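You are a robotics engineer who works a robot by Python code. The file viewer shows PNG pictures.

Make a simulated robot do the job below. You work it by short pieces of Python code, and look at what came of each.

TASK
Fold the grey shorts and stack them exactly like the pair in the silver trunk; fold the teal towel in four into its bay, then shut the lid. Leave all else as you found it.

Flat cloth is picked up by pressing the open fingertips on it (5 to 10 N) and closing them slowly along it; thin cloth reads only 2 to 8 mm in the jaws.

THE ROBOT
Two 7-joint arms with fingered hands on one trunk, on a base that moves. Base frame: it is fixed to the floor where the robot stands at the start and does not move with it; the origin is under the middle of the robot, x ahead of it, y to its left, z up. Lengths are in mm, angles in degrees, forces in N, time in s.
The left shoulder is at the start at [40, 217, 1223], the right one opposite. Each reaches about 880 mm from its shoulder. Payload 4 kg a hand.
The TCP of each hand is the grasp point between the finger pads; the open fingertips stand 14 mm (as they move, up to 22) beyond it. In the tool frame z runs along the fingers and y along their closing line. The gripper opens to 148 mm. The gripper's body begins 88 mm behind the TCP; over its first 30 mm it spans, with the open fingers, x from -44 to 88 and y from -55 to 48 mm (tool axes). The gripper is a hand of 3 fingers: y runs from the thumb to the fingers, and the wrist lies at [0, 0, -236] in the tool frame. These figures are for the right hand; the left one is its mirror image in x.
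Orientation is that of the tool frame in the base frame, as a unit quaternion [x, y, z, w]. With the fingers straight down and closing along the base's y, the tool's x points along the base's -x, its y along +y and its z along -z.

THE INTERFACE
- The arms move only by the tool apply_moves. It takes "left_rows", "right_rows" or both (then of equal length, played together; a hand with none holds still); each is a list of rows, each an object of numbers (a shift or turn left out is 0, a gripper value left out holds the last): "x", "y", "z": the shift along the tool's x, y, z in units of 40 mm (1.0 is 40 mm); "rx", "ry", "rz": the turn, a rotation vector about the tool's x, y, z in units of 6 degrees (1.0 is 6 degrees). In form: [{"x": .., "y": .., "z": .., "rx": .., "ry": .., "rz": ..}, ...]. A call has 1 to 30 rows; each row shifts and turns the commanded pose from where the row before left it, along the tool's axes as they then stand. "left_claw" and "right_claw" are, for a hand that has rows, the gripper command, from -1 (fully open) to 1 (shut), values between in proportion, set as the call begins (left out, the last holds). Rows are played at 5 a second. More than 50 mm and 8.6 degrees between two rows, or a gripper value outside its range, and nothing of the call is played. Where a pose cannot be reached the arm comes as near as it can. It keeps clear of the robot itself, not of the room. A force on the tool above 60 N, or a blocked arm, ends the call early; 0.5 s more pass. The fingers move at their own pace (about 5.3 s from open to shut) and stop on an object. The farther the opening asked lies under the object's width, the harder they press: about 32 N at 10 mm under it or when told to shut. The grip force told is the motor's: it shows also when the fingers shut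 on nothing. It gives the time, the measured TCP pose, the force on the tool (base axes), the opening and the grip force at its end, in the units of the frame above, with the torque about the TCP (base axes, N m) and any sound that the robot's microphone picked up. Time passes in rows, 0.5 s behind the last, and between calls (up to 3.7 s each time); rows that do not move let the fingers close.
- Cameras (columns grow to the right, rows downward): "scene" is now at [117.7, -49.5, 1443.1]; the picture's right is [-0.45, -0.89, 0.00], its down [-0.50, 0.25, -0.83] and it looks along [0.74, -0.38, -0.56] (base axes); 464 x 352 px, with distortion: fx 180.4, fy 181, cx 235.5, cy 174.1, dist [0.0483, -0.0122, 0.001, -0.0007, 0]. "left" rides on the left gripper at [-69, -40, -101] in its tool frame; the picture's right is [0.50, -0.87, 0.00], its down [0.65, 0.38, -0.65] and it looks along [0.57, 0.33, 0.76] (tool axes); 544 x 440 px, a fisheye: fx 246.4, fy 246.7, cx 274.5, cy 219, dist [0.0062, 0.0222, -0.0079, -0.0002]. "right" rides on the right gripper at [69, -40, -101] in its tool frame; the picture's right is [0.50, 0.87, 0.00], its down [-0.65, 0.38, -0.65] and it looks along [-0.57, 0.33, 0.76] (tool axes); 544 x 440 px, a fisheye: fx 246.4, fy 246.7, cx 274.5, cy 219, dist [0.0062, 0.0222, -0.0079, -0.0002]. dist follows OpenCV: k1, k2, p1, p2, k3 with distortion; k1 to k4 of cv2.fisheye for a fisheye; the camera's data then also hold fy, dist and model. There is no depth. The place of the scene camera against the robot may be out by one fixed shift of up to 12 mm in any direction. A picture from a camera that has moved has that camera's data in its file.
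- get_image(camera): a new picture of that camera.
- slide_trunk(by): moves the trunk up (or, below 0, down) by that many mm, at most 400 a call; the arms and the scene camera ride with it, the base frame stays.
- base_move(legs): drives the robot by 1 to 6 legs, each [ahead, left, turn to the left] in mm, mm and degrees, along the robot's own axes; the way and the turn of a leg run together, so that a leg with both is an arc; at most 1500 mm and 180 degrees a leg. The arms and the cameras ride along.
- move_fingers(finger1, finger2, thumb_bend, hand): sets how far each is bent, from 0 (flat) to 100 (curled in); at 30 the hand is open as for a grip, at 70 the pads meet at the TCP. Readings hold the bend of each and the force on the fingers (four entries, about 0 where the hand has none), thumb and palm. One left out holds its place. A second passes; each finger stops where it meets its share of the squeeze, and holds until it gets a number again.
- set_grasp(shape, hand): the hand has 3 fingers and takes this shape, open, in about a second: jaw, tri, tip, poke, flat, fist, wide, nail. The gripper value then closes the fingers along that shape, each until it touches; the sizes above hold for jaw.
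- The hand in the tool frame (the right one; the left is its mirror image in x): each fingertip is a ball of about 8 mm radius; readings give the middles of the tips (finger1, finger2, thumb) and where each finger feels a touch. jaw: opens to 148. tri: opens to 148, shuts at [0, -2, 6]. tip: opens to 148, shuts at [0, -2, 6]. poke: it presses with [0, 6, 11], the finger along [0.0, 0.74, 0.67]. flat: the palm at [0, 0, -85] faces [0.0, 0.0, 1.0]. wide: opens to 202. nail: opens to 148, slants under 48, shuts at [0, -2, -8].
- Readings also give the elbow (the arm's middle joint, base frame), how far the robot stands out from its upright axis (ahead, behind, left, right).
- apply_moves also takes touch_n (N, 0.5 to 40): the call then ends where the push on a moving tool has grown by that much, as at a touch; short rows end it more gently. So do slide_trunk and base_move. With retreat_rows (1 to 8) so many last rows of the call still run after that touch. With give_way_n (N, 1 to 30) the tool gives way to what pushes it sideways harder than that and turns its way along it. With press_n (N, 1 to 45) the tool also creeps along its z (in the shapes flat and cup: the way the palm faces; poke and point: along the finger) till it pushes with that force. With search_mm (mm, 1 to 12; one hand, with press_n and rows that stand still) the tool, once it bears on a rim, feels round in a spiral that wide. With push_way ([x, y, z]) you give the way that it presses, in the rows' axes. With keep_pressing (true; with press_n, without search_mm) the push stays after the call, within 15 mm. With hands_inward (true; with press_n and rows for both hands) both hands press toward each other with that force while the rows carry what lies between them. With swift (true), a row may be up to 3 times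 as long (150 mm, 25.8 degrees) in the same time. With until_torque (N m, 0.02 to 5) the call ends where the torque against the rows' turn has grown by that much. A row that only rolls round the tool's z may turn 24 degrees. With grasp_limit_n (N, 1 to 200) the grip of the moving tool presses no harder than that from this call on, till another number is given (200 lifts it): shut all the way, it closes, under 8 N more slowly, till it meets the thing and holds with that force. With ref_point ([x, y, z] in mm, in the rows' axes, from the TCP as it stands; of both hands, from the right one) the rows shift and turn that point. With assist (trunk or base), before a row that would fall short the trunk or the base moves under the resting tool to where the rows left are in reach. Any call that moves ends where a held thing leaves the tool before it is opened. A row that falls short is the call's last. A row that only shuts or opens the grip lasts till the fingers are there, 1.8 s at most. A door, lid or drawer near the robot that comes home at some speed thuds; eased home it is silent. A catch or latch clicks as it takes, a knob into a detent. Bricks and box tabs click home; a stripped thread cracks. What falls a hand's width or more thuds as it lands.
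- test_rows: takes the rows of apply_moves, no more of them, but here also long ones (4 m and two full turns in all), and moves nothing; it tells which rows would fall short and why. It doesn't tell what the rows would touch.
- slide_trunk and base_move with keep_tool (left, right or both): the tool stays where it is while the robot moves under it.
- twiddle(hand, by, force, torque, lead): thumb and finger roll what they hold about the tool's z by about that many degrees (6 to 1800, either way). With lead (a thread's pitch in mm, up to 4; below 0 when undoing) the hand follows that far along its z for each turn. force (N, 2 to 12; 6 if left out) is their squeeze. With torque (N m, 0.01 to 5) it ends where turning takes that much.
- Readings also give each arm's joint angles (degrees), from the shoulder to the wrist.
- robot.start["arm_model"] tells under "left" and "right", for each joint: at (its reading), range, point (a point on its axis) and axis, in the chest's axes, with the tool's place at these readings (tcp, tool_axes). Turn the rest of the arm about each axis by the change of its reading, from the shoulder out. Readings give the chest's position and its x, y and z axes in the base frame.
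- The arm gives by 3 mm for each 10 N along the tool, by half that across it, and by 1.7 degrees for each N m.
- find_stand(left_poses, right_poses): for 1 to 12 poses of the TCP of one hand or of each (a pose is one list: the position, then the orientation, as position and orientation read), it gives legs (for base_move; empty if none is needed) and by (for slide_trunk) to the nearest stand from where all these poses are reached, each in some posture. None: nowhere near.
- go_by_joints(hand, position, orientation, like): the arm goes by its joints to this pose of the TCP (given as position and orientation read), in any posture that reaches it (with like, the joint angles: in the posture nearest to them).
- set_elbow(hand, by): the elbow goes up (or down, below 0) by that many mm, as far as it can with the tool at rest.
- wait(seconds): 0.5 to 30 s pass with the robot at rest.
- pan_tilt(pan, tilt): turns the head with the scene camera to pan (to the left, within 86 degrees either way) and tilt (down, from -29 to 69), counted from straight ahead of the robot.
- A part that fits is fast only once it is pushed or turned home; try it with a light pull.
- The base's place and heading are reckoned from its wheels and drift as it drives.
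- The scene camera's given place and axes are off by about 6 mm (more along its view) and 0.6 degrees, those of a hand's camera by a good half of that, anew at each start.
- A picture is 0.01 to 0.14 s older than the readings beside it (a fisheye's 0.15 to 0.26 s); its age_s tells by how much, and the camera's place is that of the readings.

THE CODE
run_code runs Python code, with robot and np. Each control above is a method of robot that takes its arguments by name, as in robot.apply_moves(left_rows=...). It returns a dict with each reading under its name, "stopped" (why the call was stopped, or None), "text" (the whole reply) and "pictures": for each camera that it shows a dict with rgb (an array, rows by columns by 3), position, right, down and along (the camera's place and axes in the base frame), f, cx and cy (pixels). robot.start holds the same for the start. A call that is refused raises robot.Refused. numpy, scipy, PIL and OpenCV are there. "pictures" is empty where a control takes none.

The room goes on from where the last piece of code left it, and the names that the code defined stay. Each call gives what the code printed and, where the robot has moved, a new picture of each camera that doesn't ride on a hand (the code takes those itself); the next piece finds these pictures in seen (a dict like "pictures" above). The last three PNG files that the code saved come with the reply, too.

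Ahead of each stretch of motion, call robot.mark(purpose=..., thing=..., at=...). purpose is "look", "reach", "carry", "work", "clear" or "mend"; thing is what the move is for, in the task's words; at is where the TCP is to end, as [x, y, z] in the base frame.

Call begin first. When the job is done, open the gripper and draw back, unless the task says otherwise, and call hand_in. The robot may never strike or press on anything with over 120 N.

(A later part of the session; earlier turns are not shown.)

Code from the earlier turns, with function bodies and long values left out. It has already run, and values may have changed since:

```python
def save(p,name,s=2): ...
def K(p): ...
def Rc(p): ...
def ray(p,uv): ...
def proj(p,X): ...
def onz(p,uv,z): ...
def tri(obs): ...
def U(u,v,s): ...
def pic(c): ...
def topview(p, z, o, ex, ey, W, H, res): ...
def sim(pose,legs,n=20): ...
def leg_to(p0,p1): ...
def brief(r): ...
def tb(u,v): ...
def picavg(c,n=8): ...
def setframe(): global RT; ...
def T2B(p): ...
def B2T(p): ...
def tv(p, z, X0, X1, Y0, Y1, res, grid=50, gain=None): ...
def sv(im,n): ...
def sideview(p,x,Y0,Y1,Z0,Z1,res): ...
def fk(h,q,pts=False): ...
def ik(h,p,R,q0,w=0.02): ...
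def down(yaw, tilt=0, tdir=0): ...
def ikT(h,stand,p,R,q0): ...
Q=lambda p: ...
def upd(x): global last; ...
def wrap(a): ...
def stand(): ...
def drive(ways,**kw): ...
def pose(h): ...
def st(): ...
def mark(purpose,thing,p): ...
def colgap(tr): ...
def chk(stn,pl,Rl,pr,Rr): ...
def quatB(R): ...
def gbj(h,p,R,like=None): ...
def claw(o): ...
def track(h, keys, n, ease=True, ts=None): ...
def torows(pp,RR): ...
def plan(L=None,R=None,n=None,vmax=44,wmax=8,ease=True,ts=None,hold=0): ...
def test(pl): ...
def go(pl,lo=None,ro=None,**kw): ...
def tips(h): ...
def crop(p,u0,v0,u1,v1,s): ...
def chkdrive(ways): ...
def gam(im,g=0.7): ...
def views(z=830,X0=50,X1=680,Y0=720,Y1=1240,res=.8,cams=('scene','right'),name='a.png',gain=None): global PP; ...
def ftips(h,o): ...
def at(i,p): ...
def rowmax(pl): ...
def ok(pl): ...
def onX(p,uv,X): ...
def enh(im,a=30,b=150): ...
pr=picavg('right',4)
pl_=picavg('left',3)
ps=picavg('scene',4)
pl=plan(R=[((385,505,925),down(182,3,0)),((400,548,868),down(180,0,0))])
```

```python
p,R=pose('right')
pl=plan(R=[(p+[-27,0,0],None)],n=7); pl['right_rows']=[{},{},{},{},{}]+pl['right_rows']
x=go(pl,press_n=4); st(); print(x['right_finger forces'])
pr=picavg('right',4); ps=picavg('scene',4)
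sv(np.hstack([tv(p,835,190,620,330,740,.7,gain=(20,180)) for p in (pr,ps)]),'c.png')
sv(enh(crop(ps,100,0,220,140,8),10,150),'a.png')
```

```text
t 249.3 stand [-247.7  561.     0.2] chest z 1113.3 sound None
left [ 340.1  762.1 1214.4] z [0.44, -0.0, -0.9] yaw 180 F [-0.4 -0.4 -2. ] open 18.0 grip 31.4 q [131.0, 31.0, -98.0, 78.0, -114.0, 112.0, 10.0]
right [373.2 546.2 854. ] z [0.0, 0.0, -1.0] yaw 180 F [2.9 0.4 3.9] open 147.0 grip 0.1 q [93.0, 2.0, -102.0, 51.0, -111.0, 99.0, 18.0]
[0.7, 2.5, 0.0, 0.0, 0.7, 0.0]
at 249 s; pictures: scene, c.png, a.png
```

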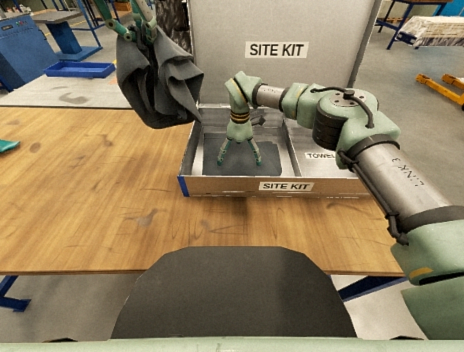

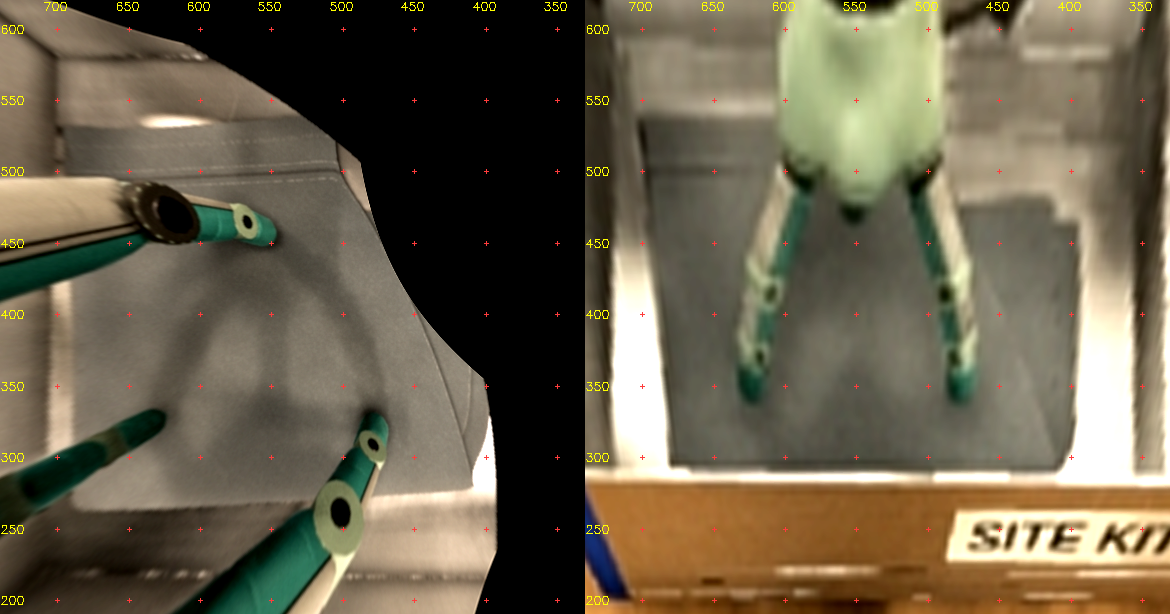

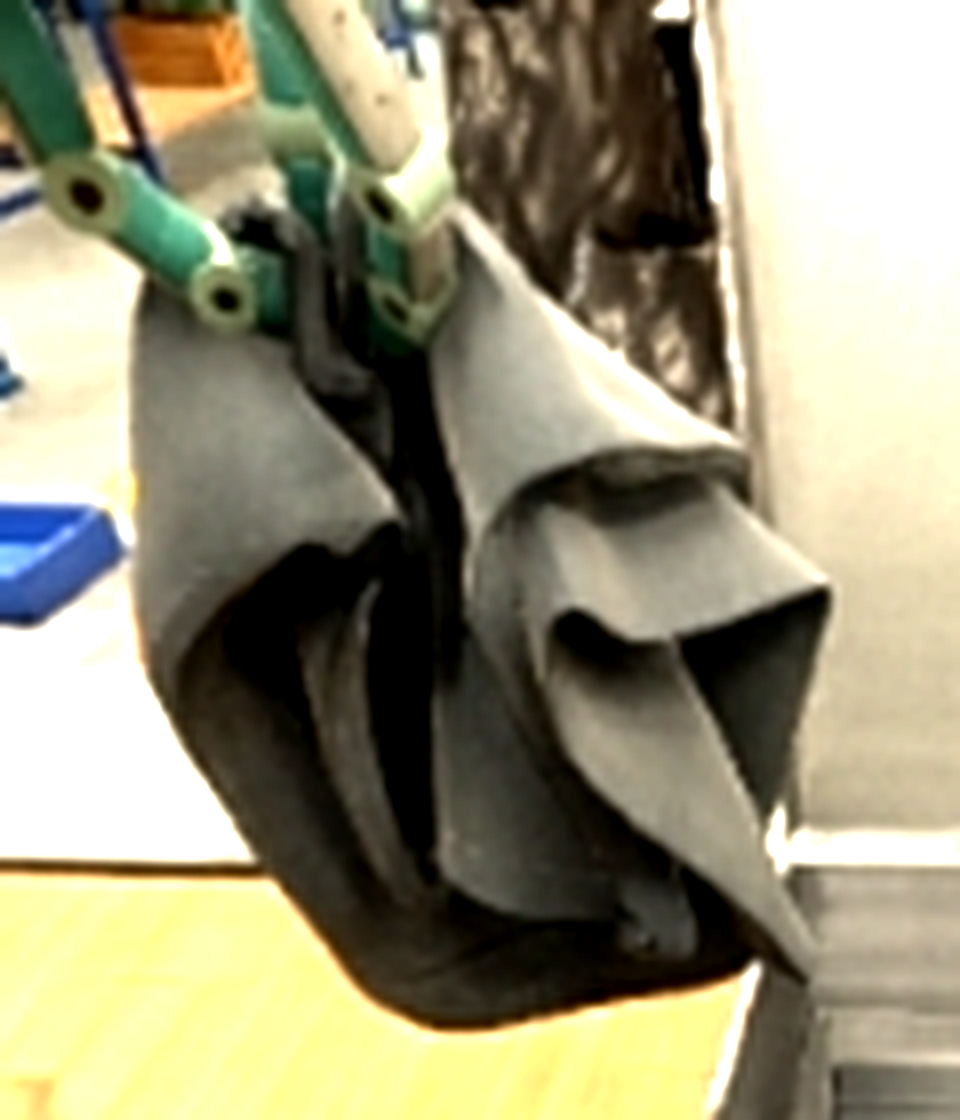

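```python
pl=plan(R=[((372,540,895),None),((350,470,975),down(182,5,0)),((310,335,1010),down(190,8,0))])
if ok(pl):
    mark('clear','example shorts in the trunk',(310,335,1010))
    x=go(pl)
    print(chkdrive([(-250,950,0)]))
    mark('mend','grey shorts',(420,940,1110))
    drive([(-250,950,0)]); st()
    pl=plan(L=[((400,1020,1180),down(180,28,0)),((420,945,1120),down(180,30,0))])
    if ok(pl): go(pl); st()
pr=picavg('right',4); ps=picavg('scene',4); pl_=picavg('left',3)
save(pr,'r.png',2); save(ps,'s.png',2); save(pl_,'l.png',2)
```

```text
rows {'right_rows': 9} {'right_rows': (np.float64(43.6), np.float64(2.4))} 
27.15674066376022
legs [[-2.0, 389.0, -0.0]] max X -248.0
t 255.8 stand [-251.6  946.     0.3] chest z 1113.3 sound None
left [ 337.9 1141.3 1215.1] z [0.44, -0.0, -0.9] yaw 180 F [-0.4 -0.  -2.2] open 18.0 grip 32.1 q [130.0, 31.0, -98.0, 78.0, -114.0, 112.0, 10.0]
right [ 307.6  717.4 1008.7] z [0.14, 0.0, -0.99] yaw 190 F [-0.2 -0.1  0.6] open 146.7 grip 0.1 q [114.0, 39.0, -104.0, 92.0, -111.0, 104.0, 8.0]
rows {'left_rows': 7} {'left_rows': (np.float64(41.3), np.float64(0.8))} 
t 259.1 stand [-251.6  946.1    0.3] chest z 1113.3 sound None
left [ 420.7  947.  1120.5] z [0.5, -0.0, -0.87] yaw 180 F [-0.8  0.1 -1.9] open 18.0 grip 32.3 q [116.0, 5.0, -97.0, 60.0, -120.0, 98.0, 26.0]
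right [ 307.7  719.  1009.2] z [0.14, 0.0, -0.99] yaw 190 F [-0.   0.1  0.7] open 146.7 grip 0.0 q [114.0, 39.0, -104.0, 92.0, -111.0, 104.0, 9.0]
at 260 s; pictures: scene, r.png, s.png, l.png
```

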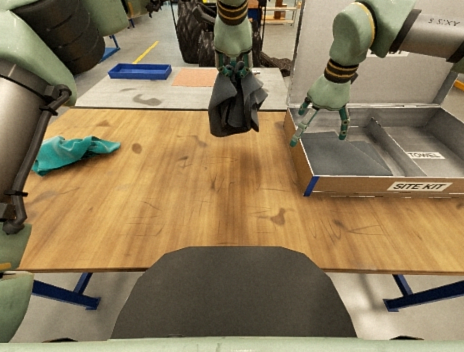

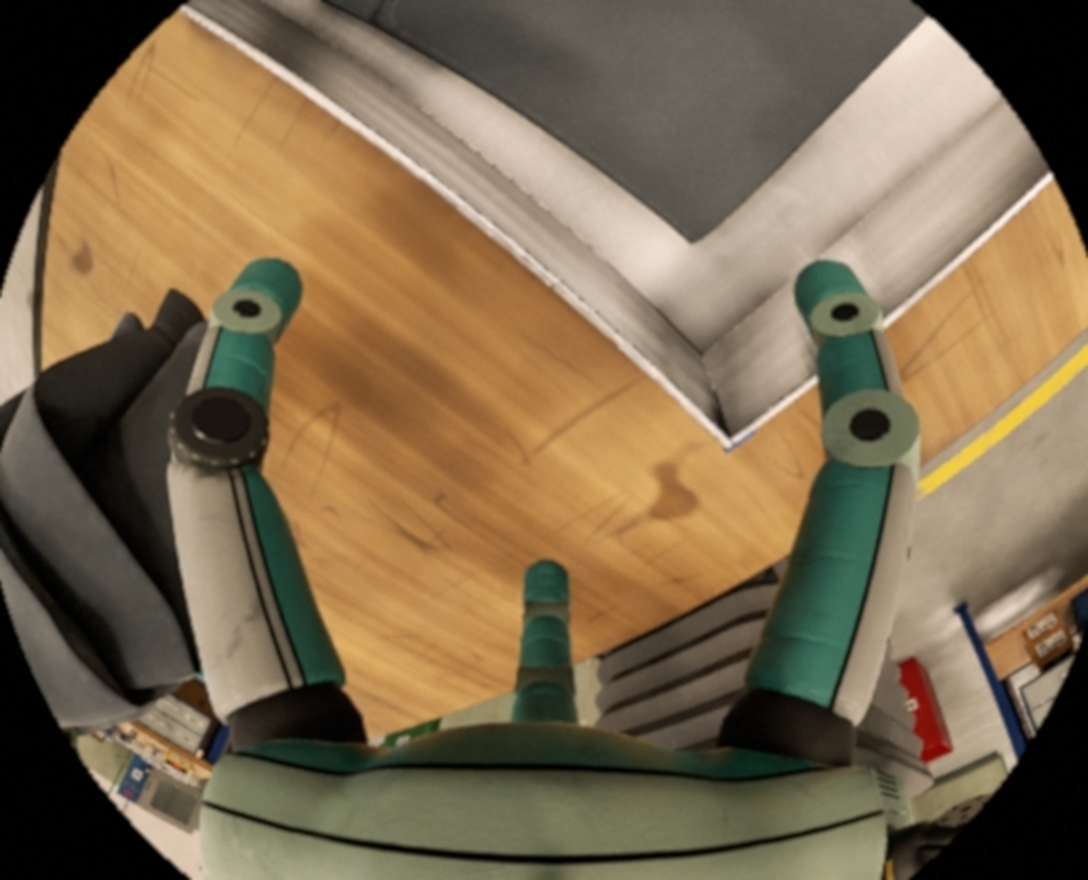

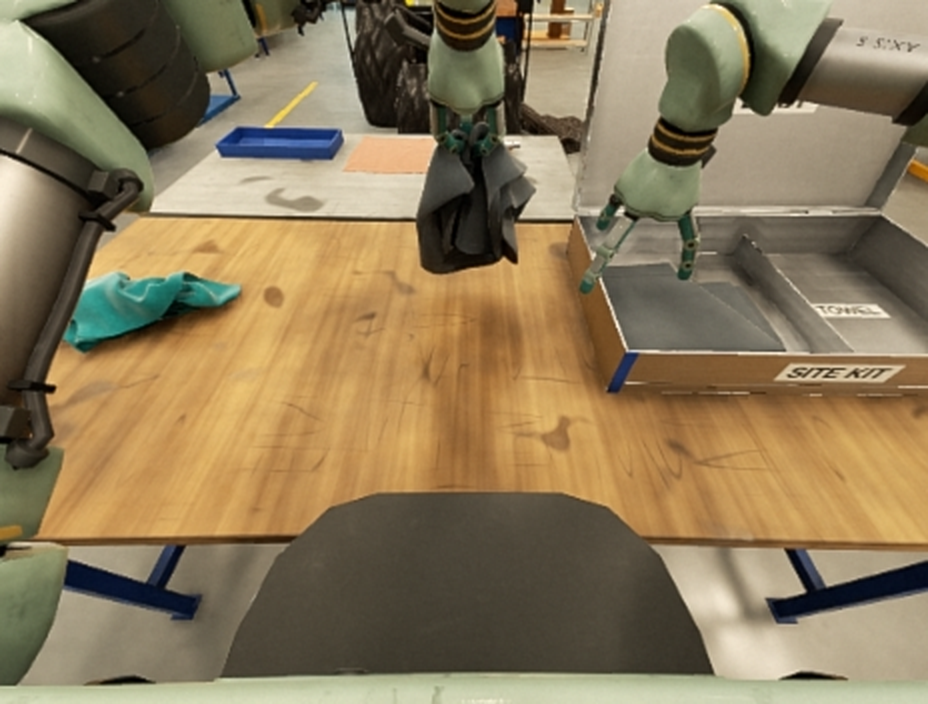

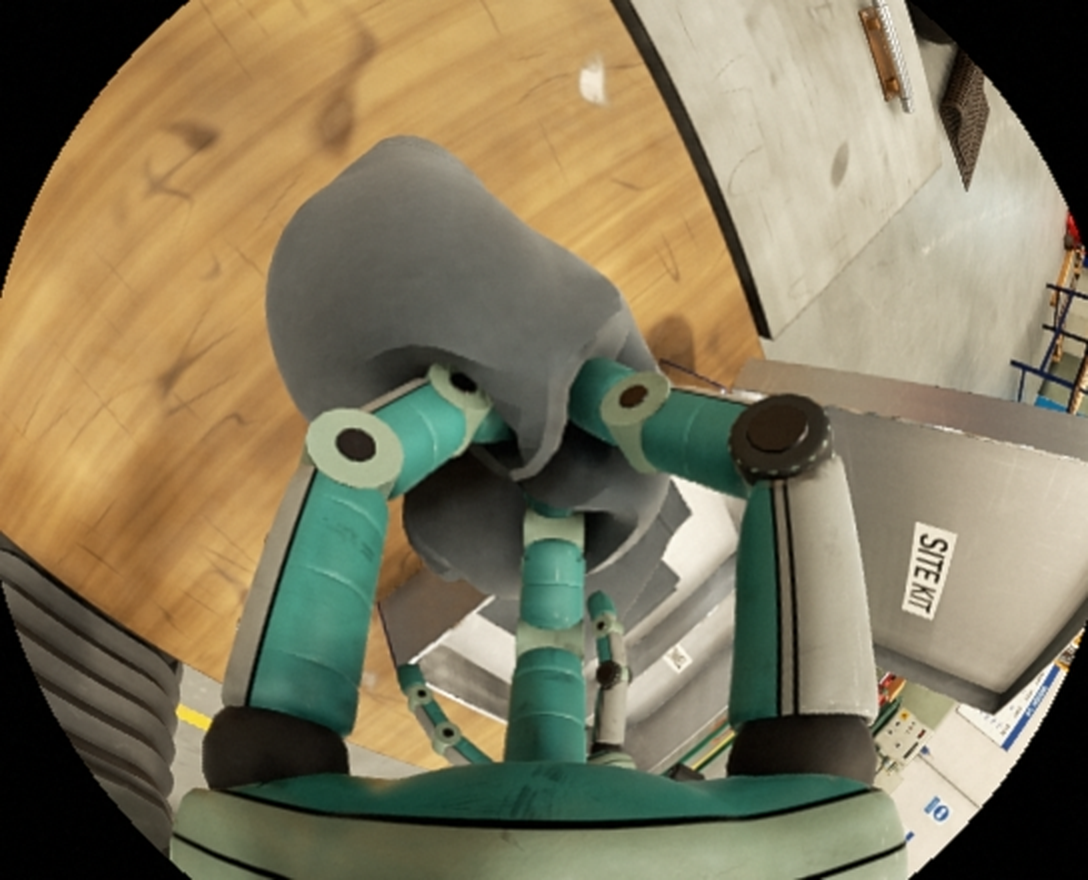

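```python
pl=plan(L=[((418,947,1078),down(180,30,0)),((385,947,1040),down(180,30,0)),((320,947,985),down(180,30,0)),((245,947,925),down(180,30,0)),((150,947,872),down(180,28,0))],vmax=32)
if ok(pl):
    mark('mend','grey shorts',(150,947,872))
    go(pl); st()
pr=picavg('right',4); ps=picavg('scene',4); pl_=picavg('left',3)
save(pr,'r.png',2); save(pl_,'l.png',2)
sv(np.hstack([tv(p,830,50,520,740,1150,.7,gain=(20,180)) for p in (pr,ps)]),'c.png')
```

```text
rows {'left_rows': 16} {'left_rows': (np.float64(30.5), np.float64(0.5))} 
t 263.2 stand [-251.6  946.1    0.3] chest z 1113.3 sound None
left [150.4 947.2 871.6] z [0.47, 0.0, -0.88] yaw 180 F [ 0.9  0.1 -0.1] open 18.0 grip 32.0 q [99.0, 8.0, -106.0, 132.0, -151.0, 108.0, 92.0]
right [ 307.5  718.8 1009.3] z [0.14, 0.0, -0.99] yaw 190 F [ 0.  -0.1  0.5] open 146.7 grip 0.1 q [114.0, 39.0, -104.0, 92.0, -111.0, 104.0, 8.0]
at 263 s; pictures: scene, r.png, l.png, c.png
```

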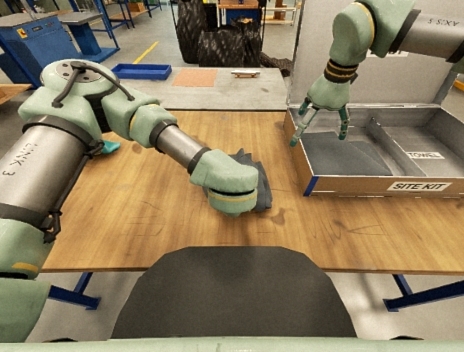

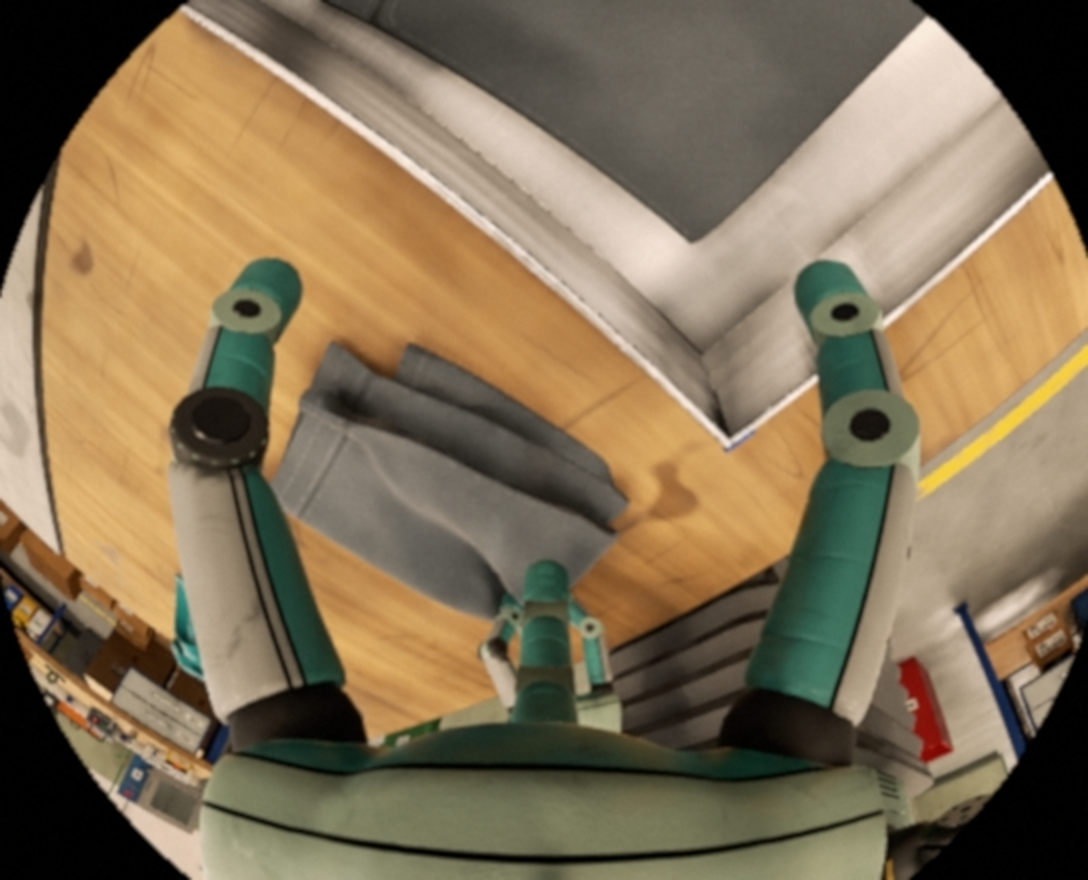

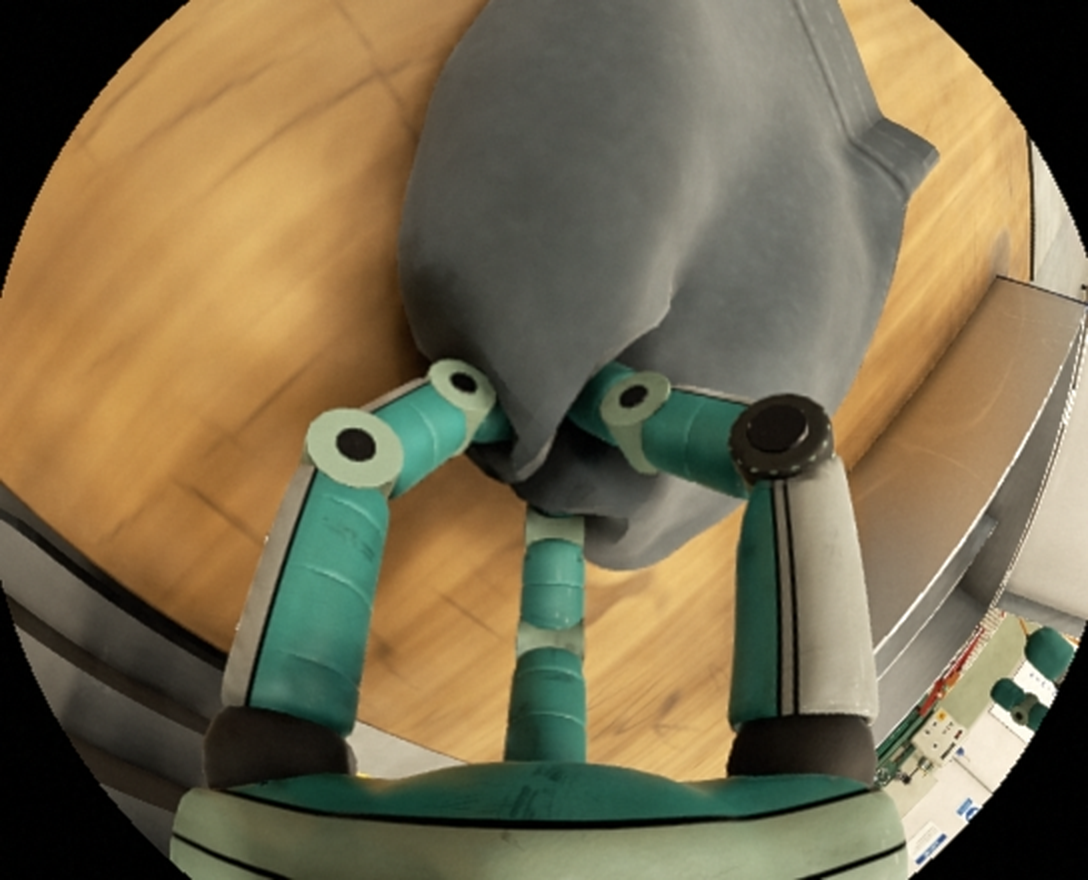

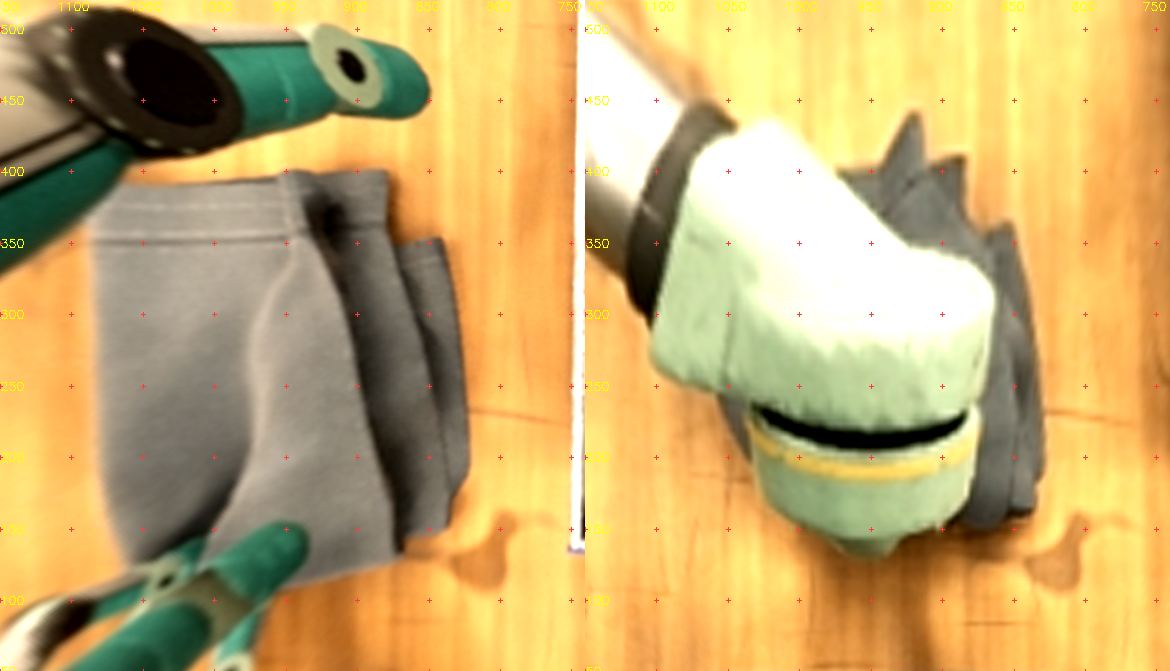

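```python
mark('clear','grey shorts',(230,1120,990))
pl=plan(L=[((146,947,858),down(180,22,0))],n=5,hold=6)
go(pl,lo=90)
pl=plan(L=[((105,947,866),down(180,18,0)),((90,965,920),down(180,12,0)),((150,1060,980),down(180,6,0)),((230,1130,990),down(175,0,0))])
if ok(pl): go(pl,lo=148); st()
pr=picavg('right',4); ps=picavg('scene',4); pl_=picavg('left',4)
save(pr,'r.png',2); save(pl_,'l.png',2)
sv(np.hstack([tv(p,835,50,470,780,1130,.7,gain=(20,180)) for p in (pl_,ps,pr)]),'c.png')
```

```text
rows {'left_rows': 11} {'left_rows': (np.float64(43.6), np.float64(3.2))} 
t 269.0 stand [-251.6  946.1    0.3] chest z 1113.3 sound None
left [ 230.5 1129.4  990. ] z [-0.0, 0.01, -1.0] yaw 175 F [-0.5 -0.1 -0.7] open 147.6 grip 0.1 q [110.0, 39.0, -98.0, 104.0, -110.0, 111.0, 23.0]
right [ 307.7  719.6 1009.3] z [0.14, -0.0, -0.99] yaw 190 F [0.1 0.  0.7] open 146.7 grip 0.0 q [114.0, 39.0, -104.0, 92.0, -111.0, 104.0, 8.0]
at 269 s; pictures: scene, r.png, l.png, c.png
```

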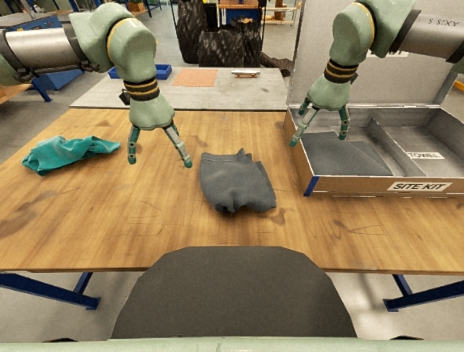

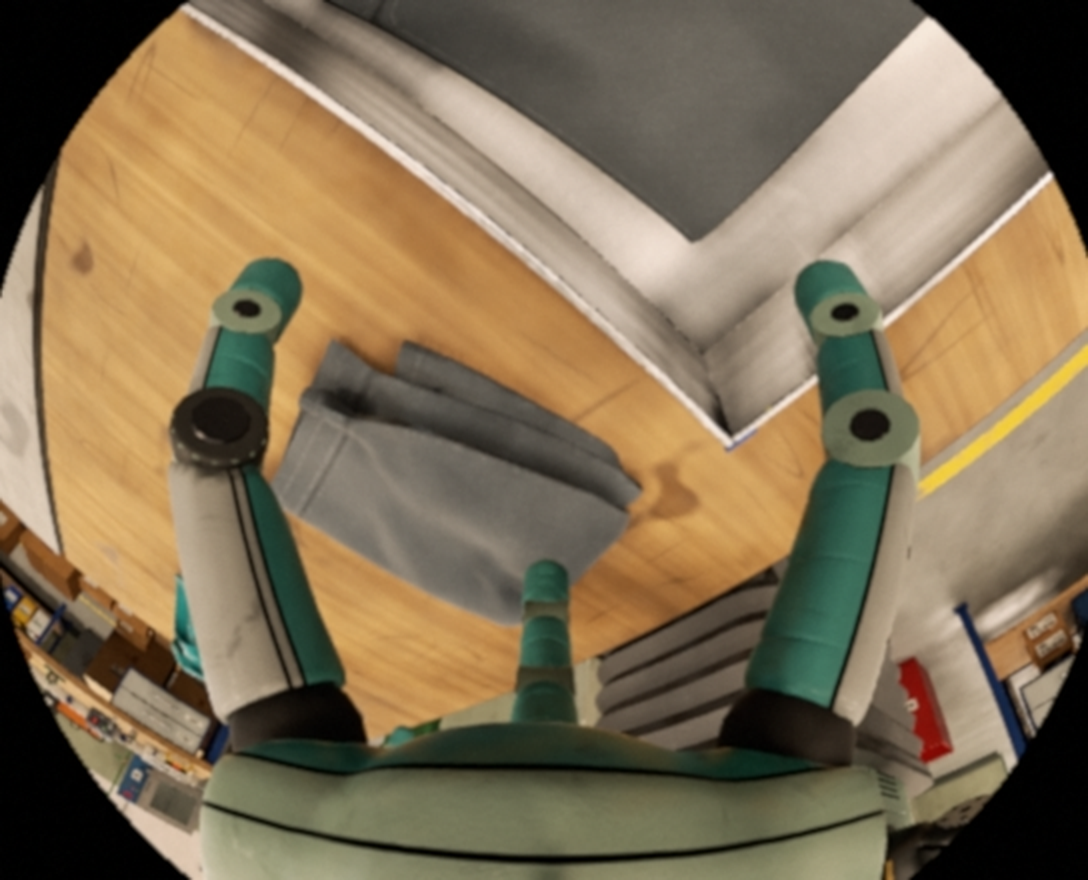

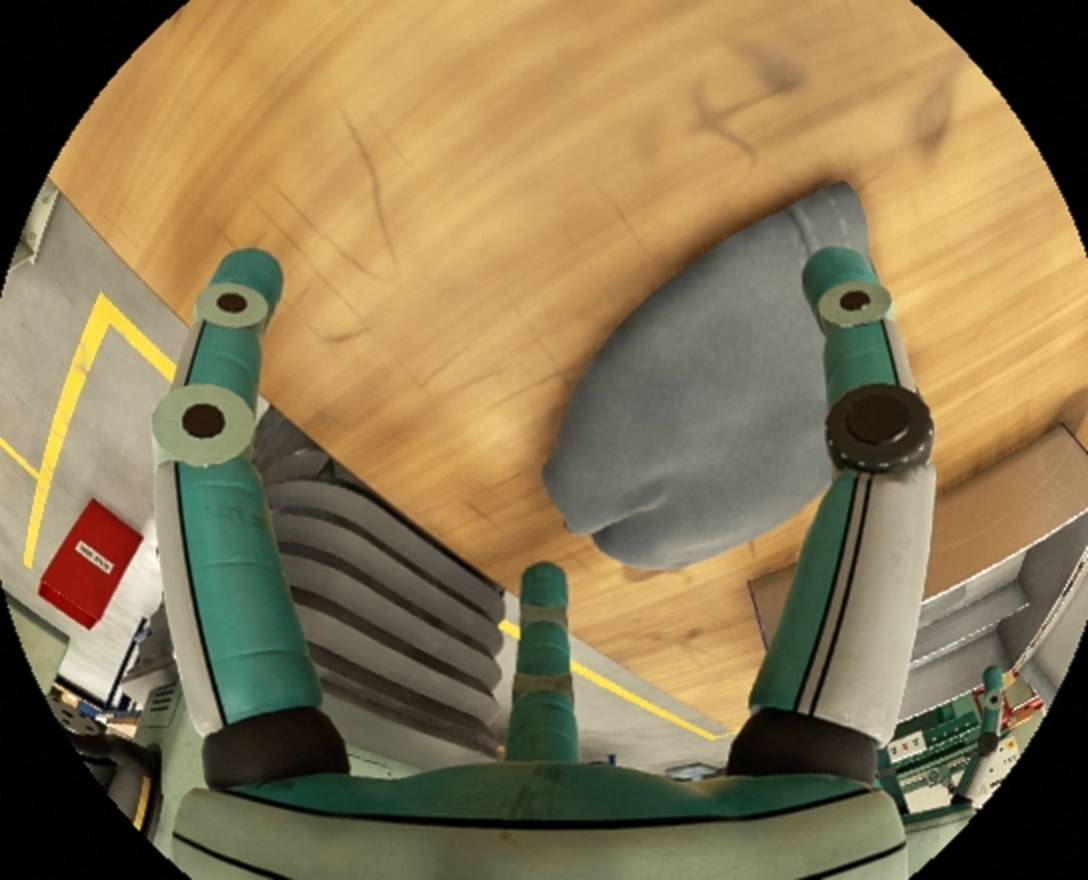

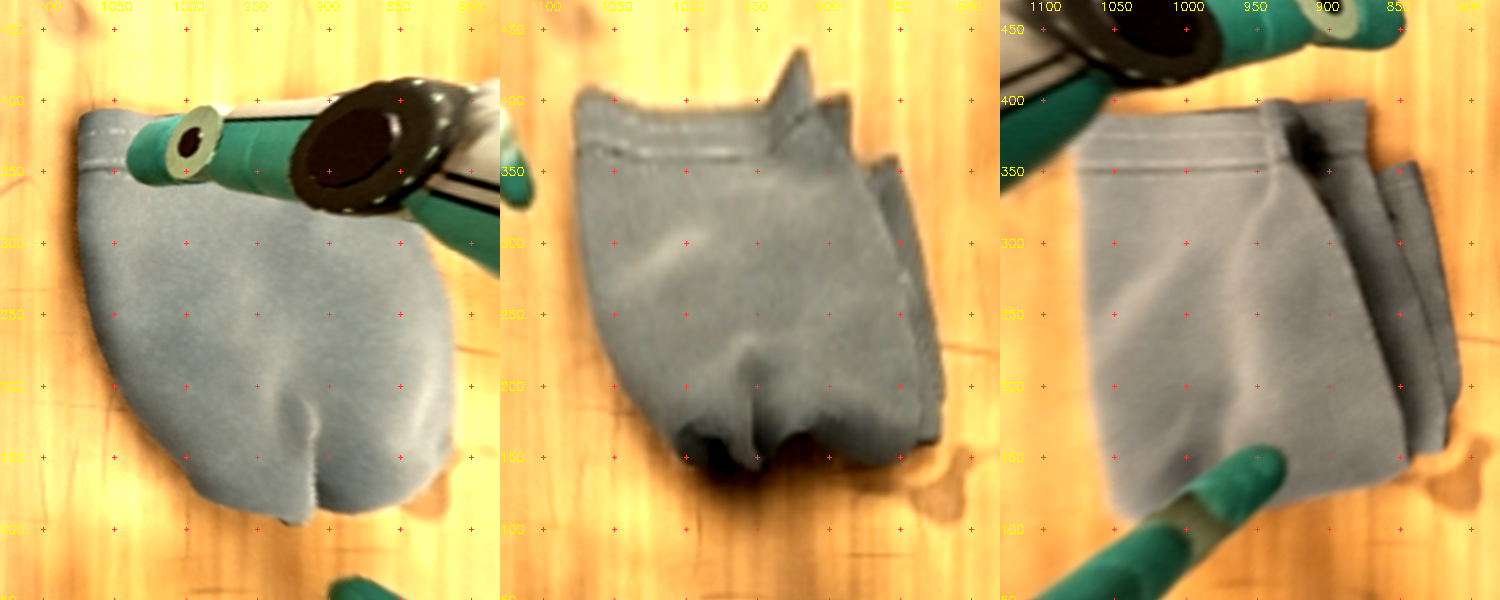

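```python
def attip(h,i,tip,R,o): return np.array(tip,float)-R@ftips(h,o)[i]
RL=down(178,8,55); RR=down(180,13,305)
pL=attip('left',1,(368,1050,846),RL,148); pR=attip('right',1,(376,968,850),RR,70)
print(pL,pR)
pl=plan(L=[(pL+[-40,5,70],RL),(pL,RL)],R=[((340,800,1000),down(186,8,330)),(pR+[-5,-12,65],RR),(pR+[0,0,8],RR)],n=15)
if ok(pl):
    mark('mend','grey shorts',pL)
    go(pl,ro=70)
    x=go({'left_rows':[{} for i in range(7)]},press_n=8,keep_pressing=True); st()
    print(tips('left').round(),tips('right').round())
pr=picavg('right',4); pl_=picavg('left',4)
save(pr,'r.png',2); save(pl_,'l.png',2)
```

```text
[ 410.5 1118.2  863.3] [396.1 932.8 865.5]
rows {'left_rows': 15, 'right_rows': 15} {'left_rows': (np.float64(19.1), np.float64(1.1)), 'right_rows': (np.float64(28.5), np.float64(1.5))} 
t 275.3 stand [-251.6  946.1    0.3] chest z 1113.4 sound None
left [ 412.7 1119.4  848.7] z [0.08, 0.1, -0.99] yaw 178 F [0.1 1.1 5.9] open 147.9 grip 0.1 q [93.0, 16.0, -104.0, 54.0, -116.0, 96.0, 6.0]
right [395.8 932.3 873.3] z [0.13, -0.19, -0.97] yaw 181 F [0.2 0.4 0.4] open 69.6 grip 0.0 q [96.0, -6.0, -109.0, 44.0, -115.0, 100.0, 18.0]
[[ 375. 1192.  846.]
 [ 370. 1051.  833.]
 [ 495. 1117.  849.]] [[374. 894. 872.]
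 [377. 968. 857.]
 [440. 932. 873.]]
at 275 s; pictures: scene, r.png, l.png
```

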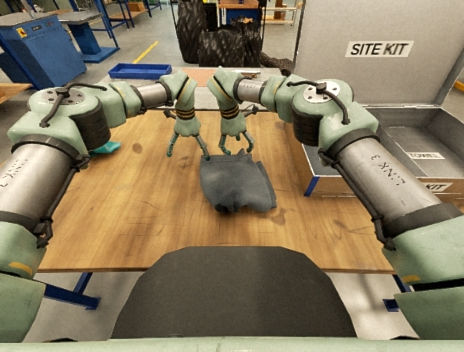

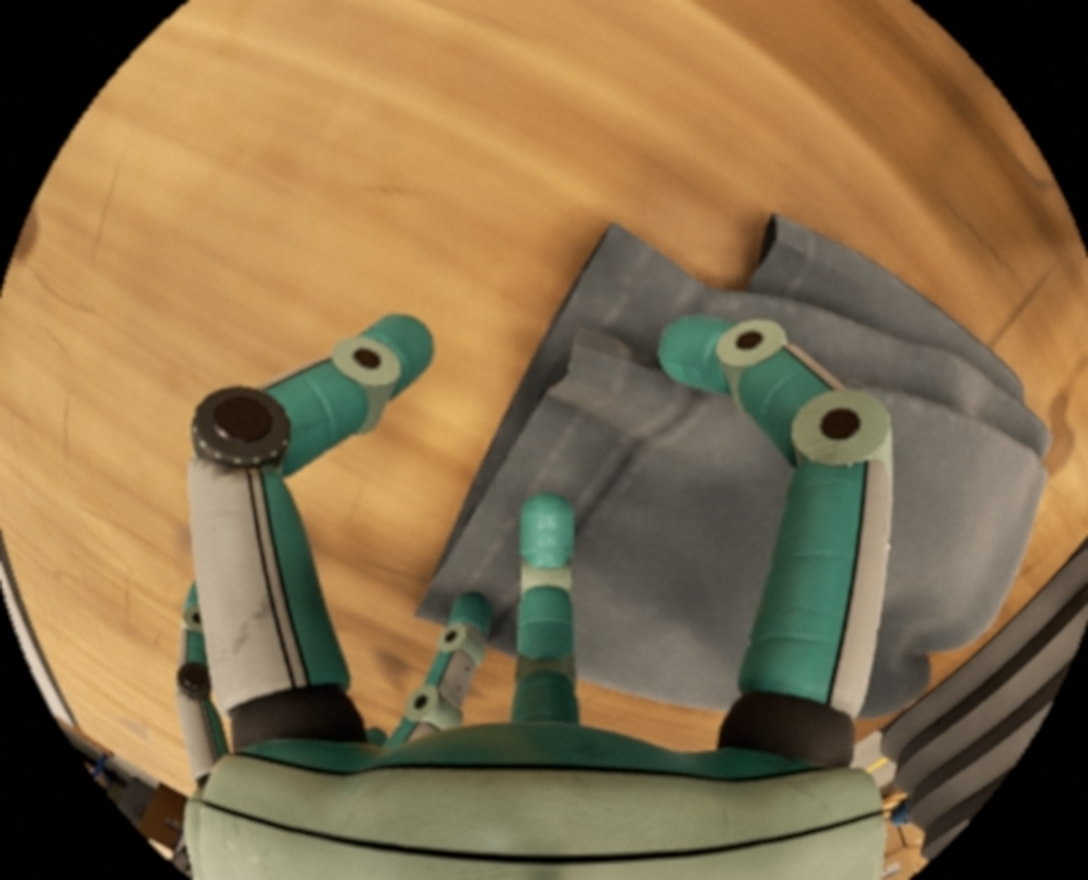

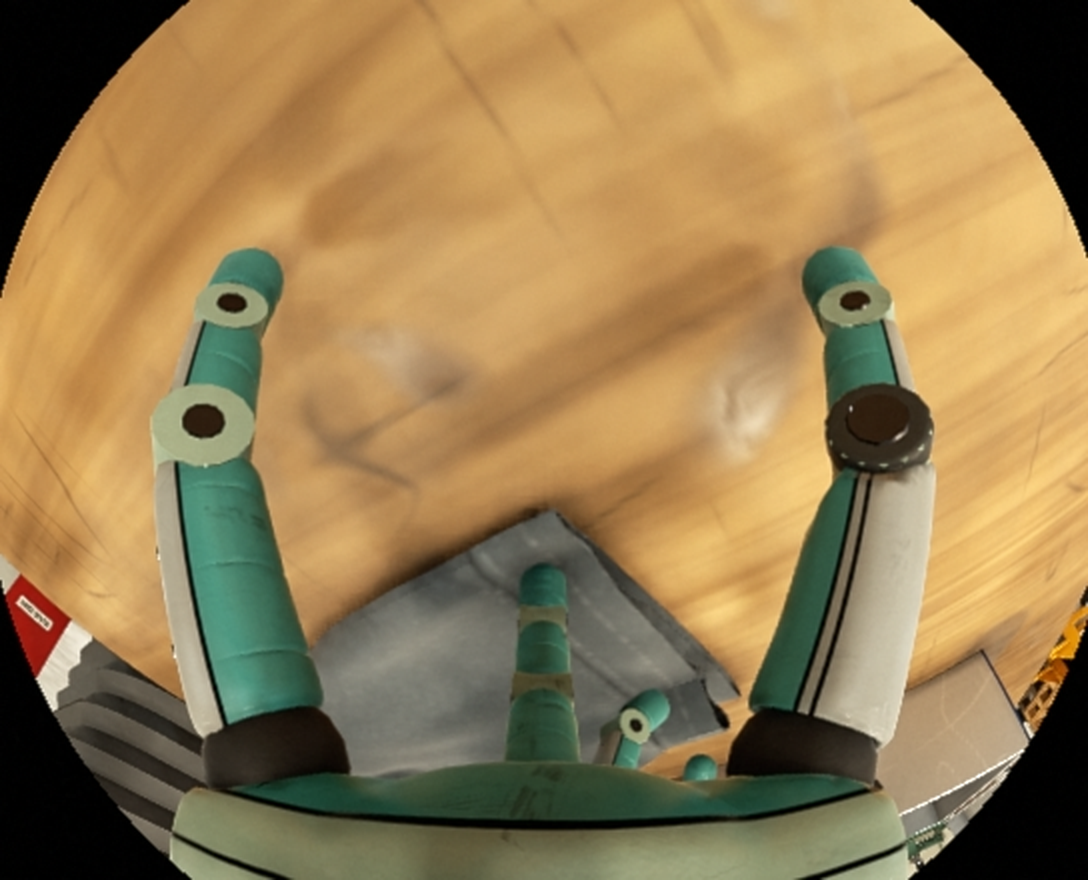

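```python
A=lambda t: attip('right',1,t,RR,70)
pl=plan(R=[(A((377,965,838)),RR),(A((378,945,835.5)),RR),(A((380,885,835)),RR),(A((380,872,838)),RR),(A((378,866,875)),RR)],vmax=13)
if ok(pl):
    mark('mend','grey shorts',A((378,866,875)))
    go(pl); st()
pr=picavg('right',4); ps=picavg('scene',4)
save(pr,'r.png',2)
sv(np.hstack([tv(p,832,50,470,780,1130,.7,gain=(20,180)) for p in (ps,pr)]),'c.png')
sv(enh(crop(ps,185,135,295,225,9),10,170),'a.png')
```

```text
rows {'right_rows': 16} {'right_rows': (np.float64(12.4), np.float64(0.1))} 
t 280.0 stand [-251.6  946.1    0.3] chest z 1113.4 sound None
left [ 412.3 1116.7  847.3] z [0.07, 0.08, -0.99] yaw 178 F [-0.9 -2.   8.6] open 147.3 grip 0.1 q [93.0, 16.0, -104.0, 53.0, -116.0, 96.0, 6.0]
right [398.5 831.3 890.7] z [0.13, -0.18, -0.97] yaw 181 F [ 0.3 -0.   0.1] open 69.3 grip 0.0 q [100.0, 10.0, -110.0, 60.0, -115.0, 98.0, 19.0]
at 280 s; pictures: scene, r.png, c.png, a.png
```

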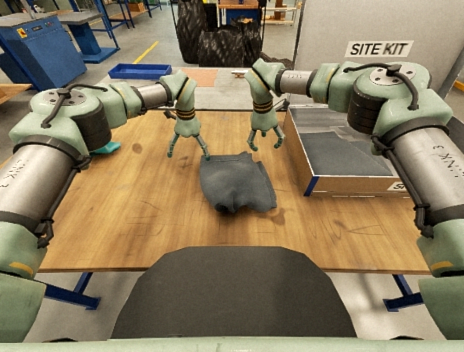

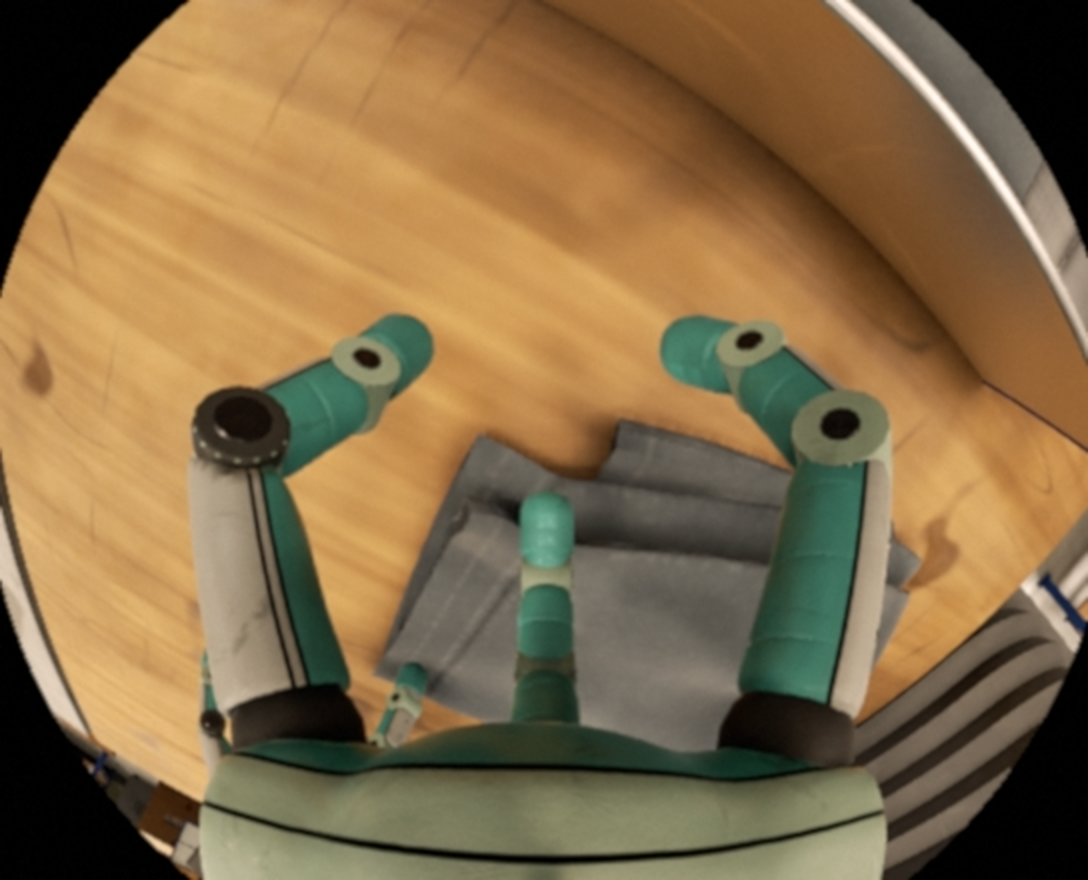

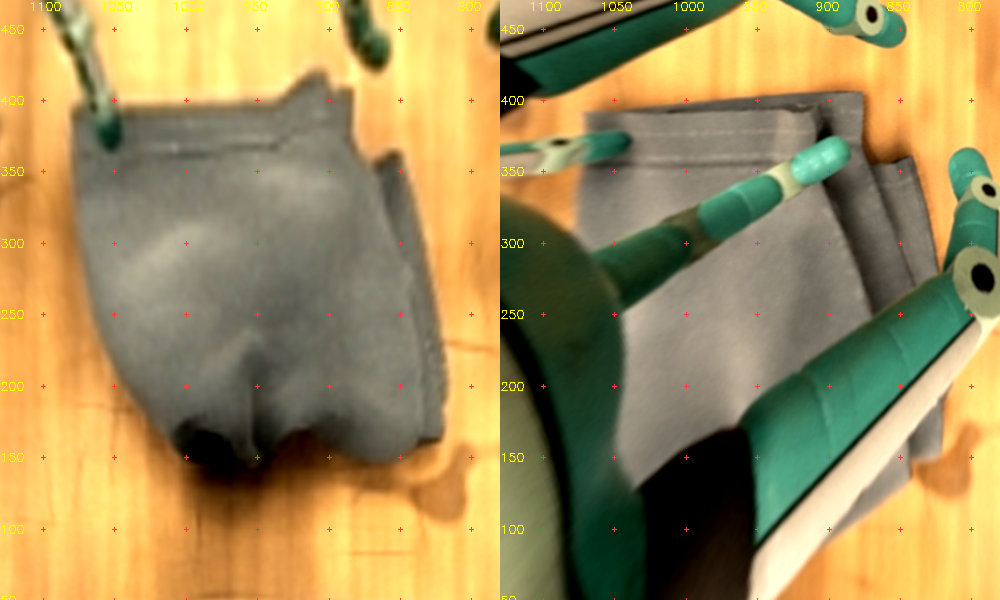

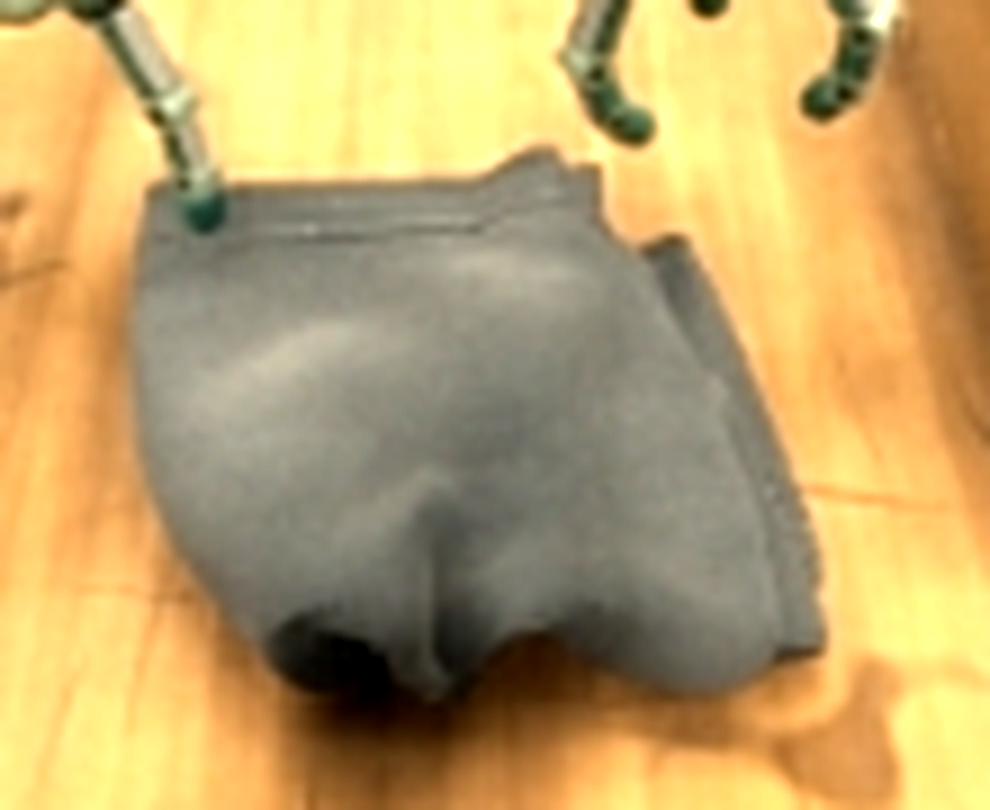

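```python
RL2=down(180,36,8)
B=lambda t: attip('left',1,t,RL2,148)
print(B((105,982,846)))
pL0=pose('left')[0]
pl=plan(L=[(pL0+[-5,0,40],None),((270,1105,945),down(179,18,15)),(B((105,990,885)),RL2),(B((100,982,848)),RL2)],R=[(A((290,868,895)),RR),(A((195,868,885)),RR),(A((185,868,858)),RR)],n=18)
if ok(pl):
    mark('mend','grey shorts',B((100,982,848)))
    go(pl)
    x=go({'right_rows':[{} for i in range(7)]},press_n=8,keep_pressing=True); st()
    print(tips('left').round(),tips('right').round())
pr=picavg('right',4); pl_=picavg('left',4); ps=picavg('scene',4)
save(pr,'r.png',2); save(pl_,'l.png',2)
```

```text
[ 133.  1051.2  880.5]
rows {'left_rows': 18, 'right_rows': 18} {'left_rows': (np.float64(31.2), np.float64(3.3)), 'right_rows': (np.float64(17.5), np.float64(0.0))} left hand would fall short: row 14, 15, 16 (row 14: joint 4 at its end (1 is at the shoulder); short by 18.0 mm and 3.0 degrees; the last pose is in reach with the trunk moved by 150.0 mm; with assist the robot looks for a place from which the rows are in reach)
left fingertips at the last pose, as now bent (base frame): [[867.0, -1267.0, 852.0], [899.0, -1130.0, 837.0], [788.0, -1168.0, 917.0]]
right fingertips at the last pose, as now bent (base frame): [[866.0, -923.0, 872.0], [846.0, -993.0, 858.0], [795.0, -942.0, 873.0]]
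at 280 s; pictures: scene, r.png, l.png
```

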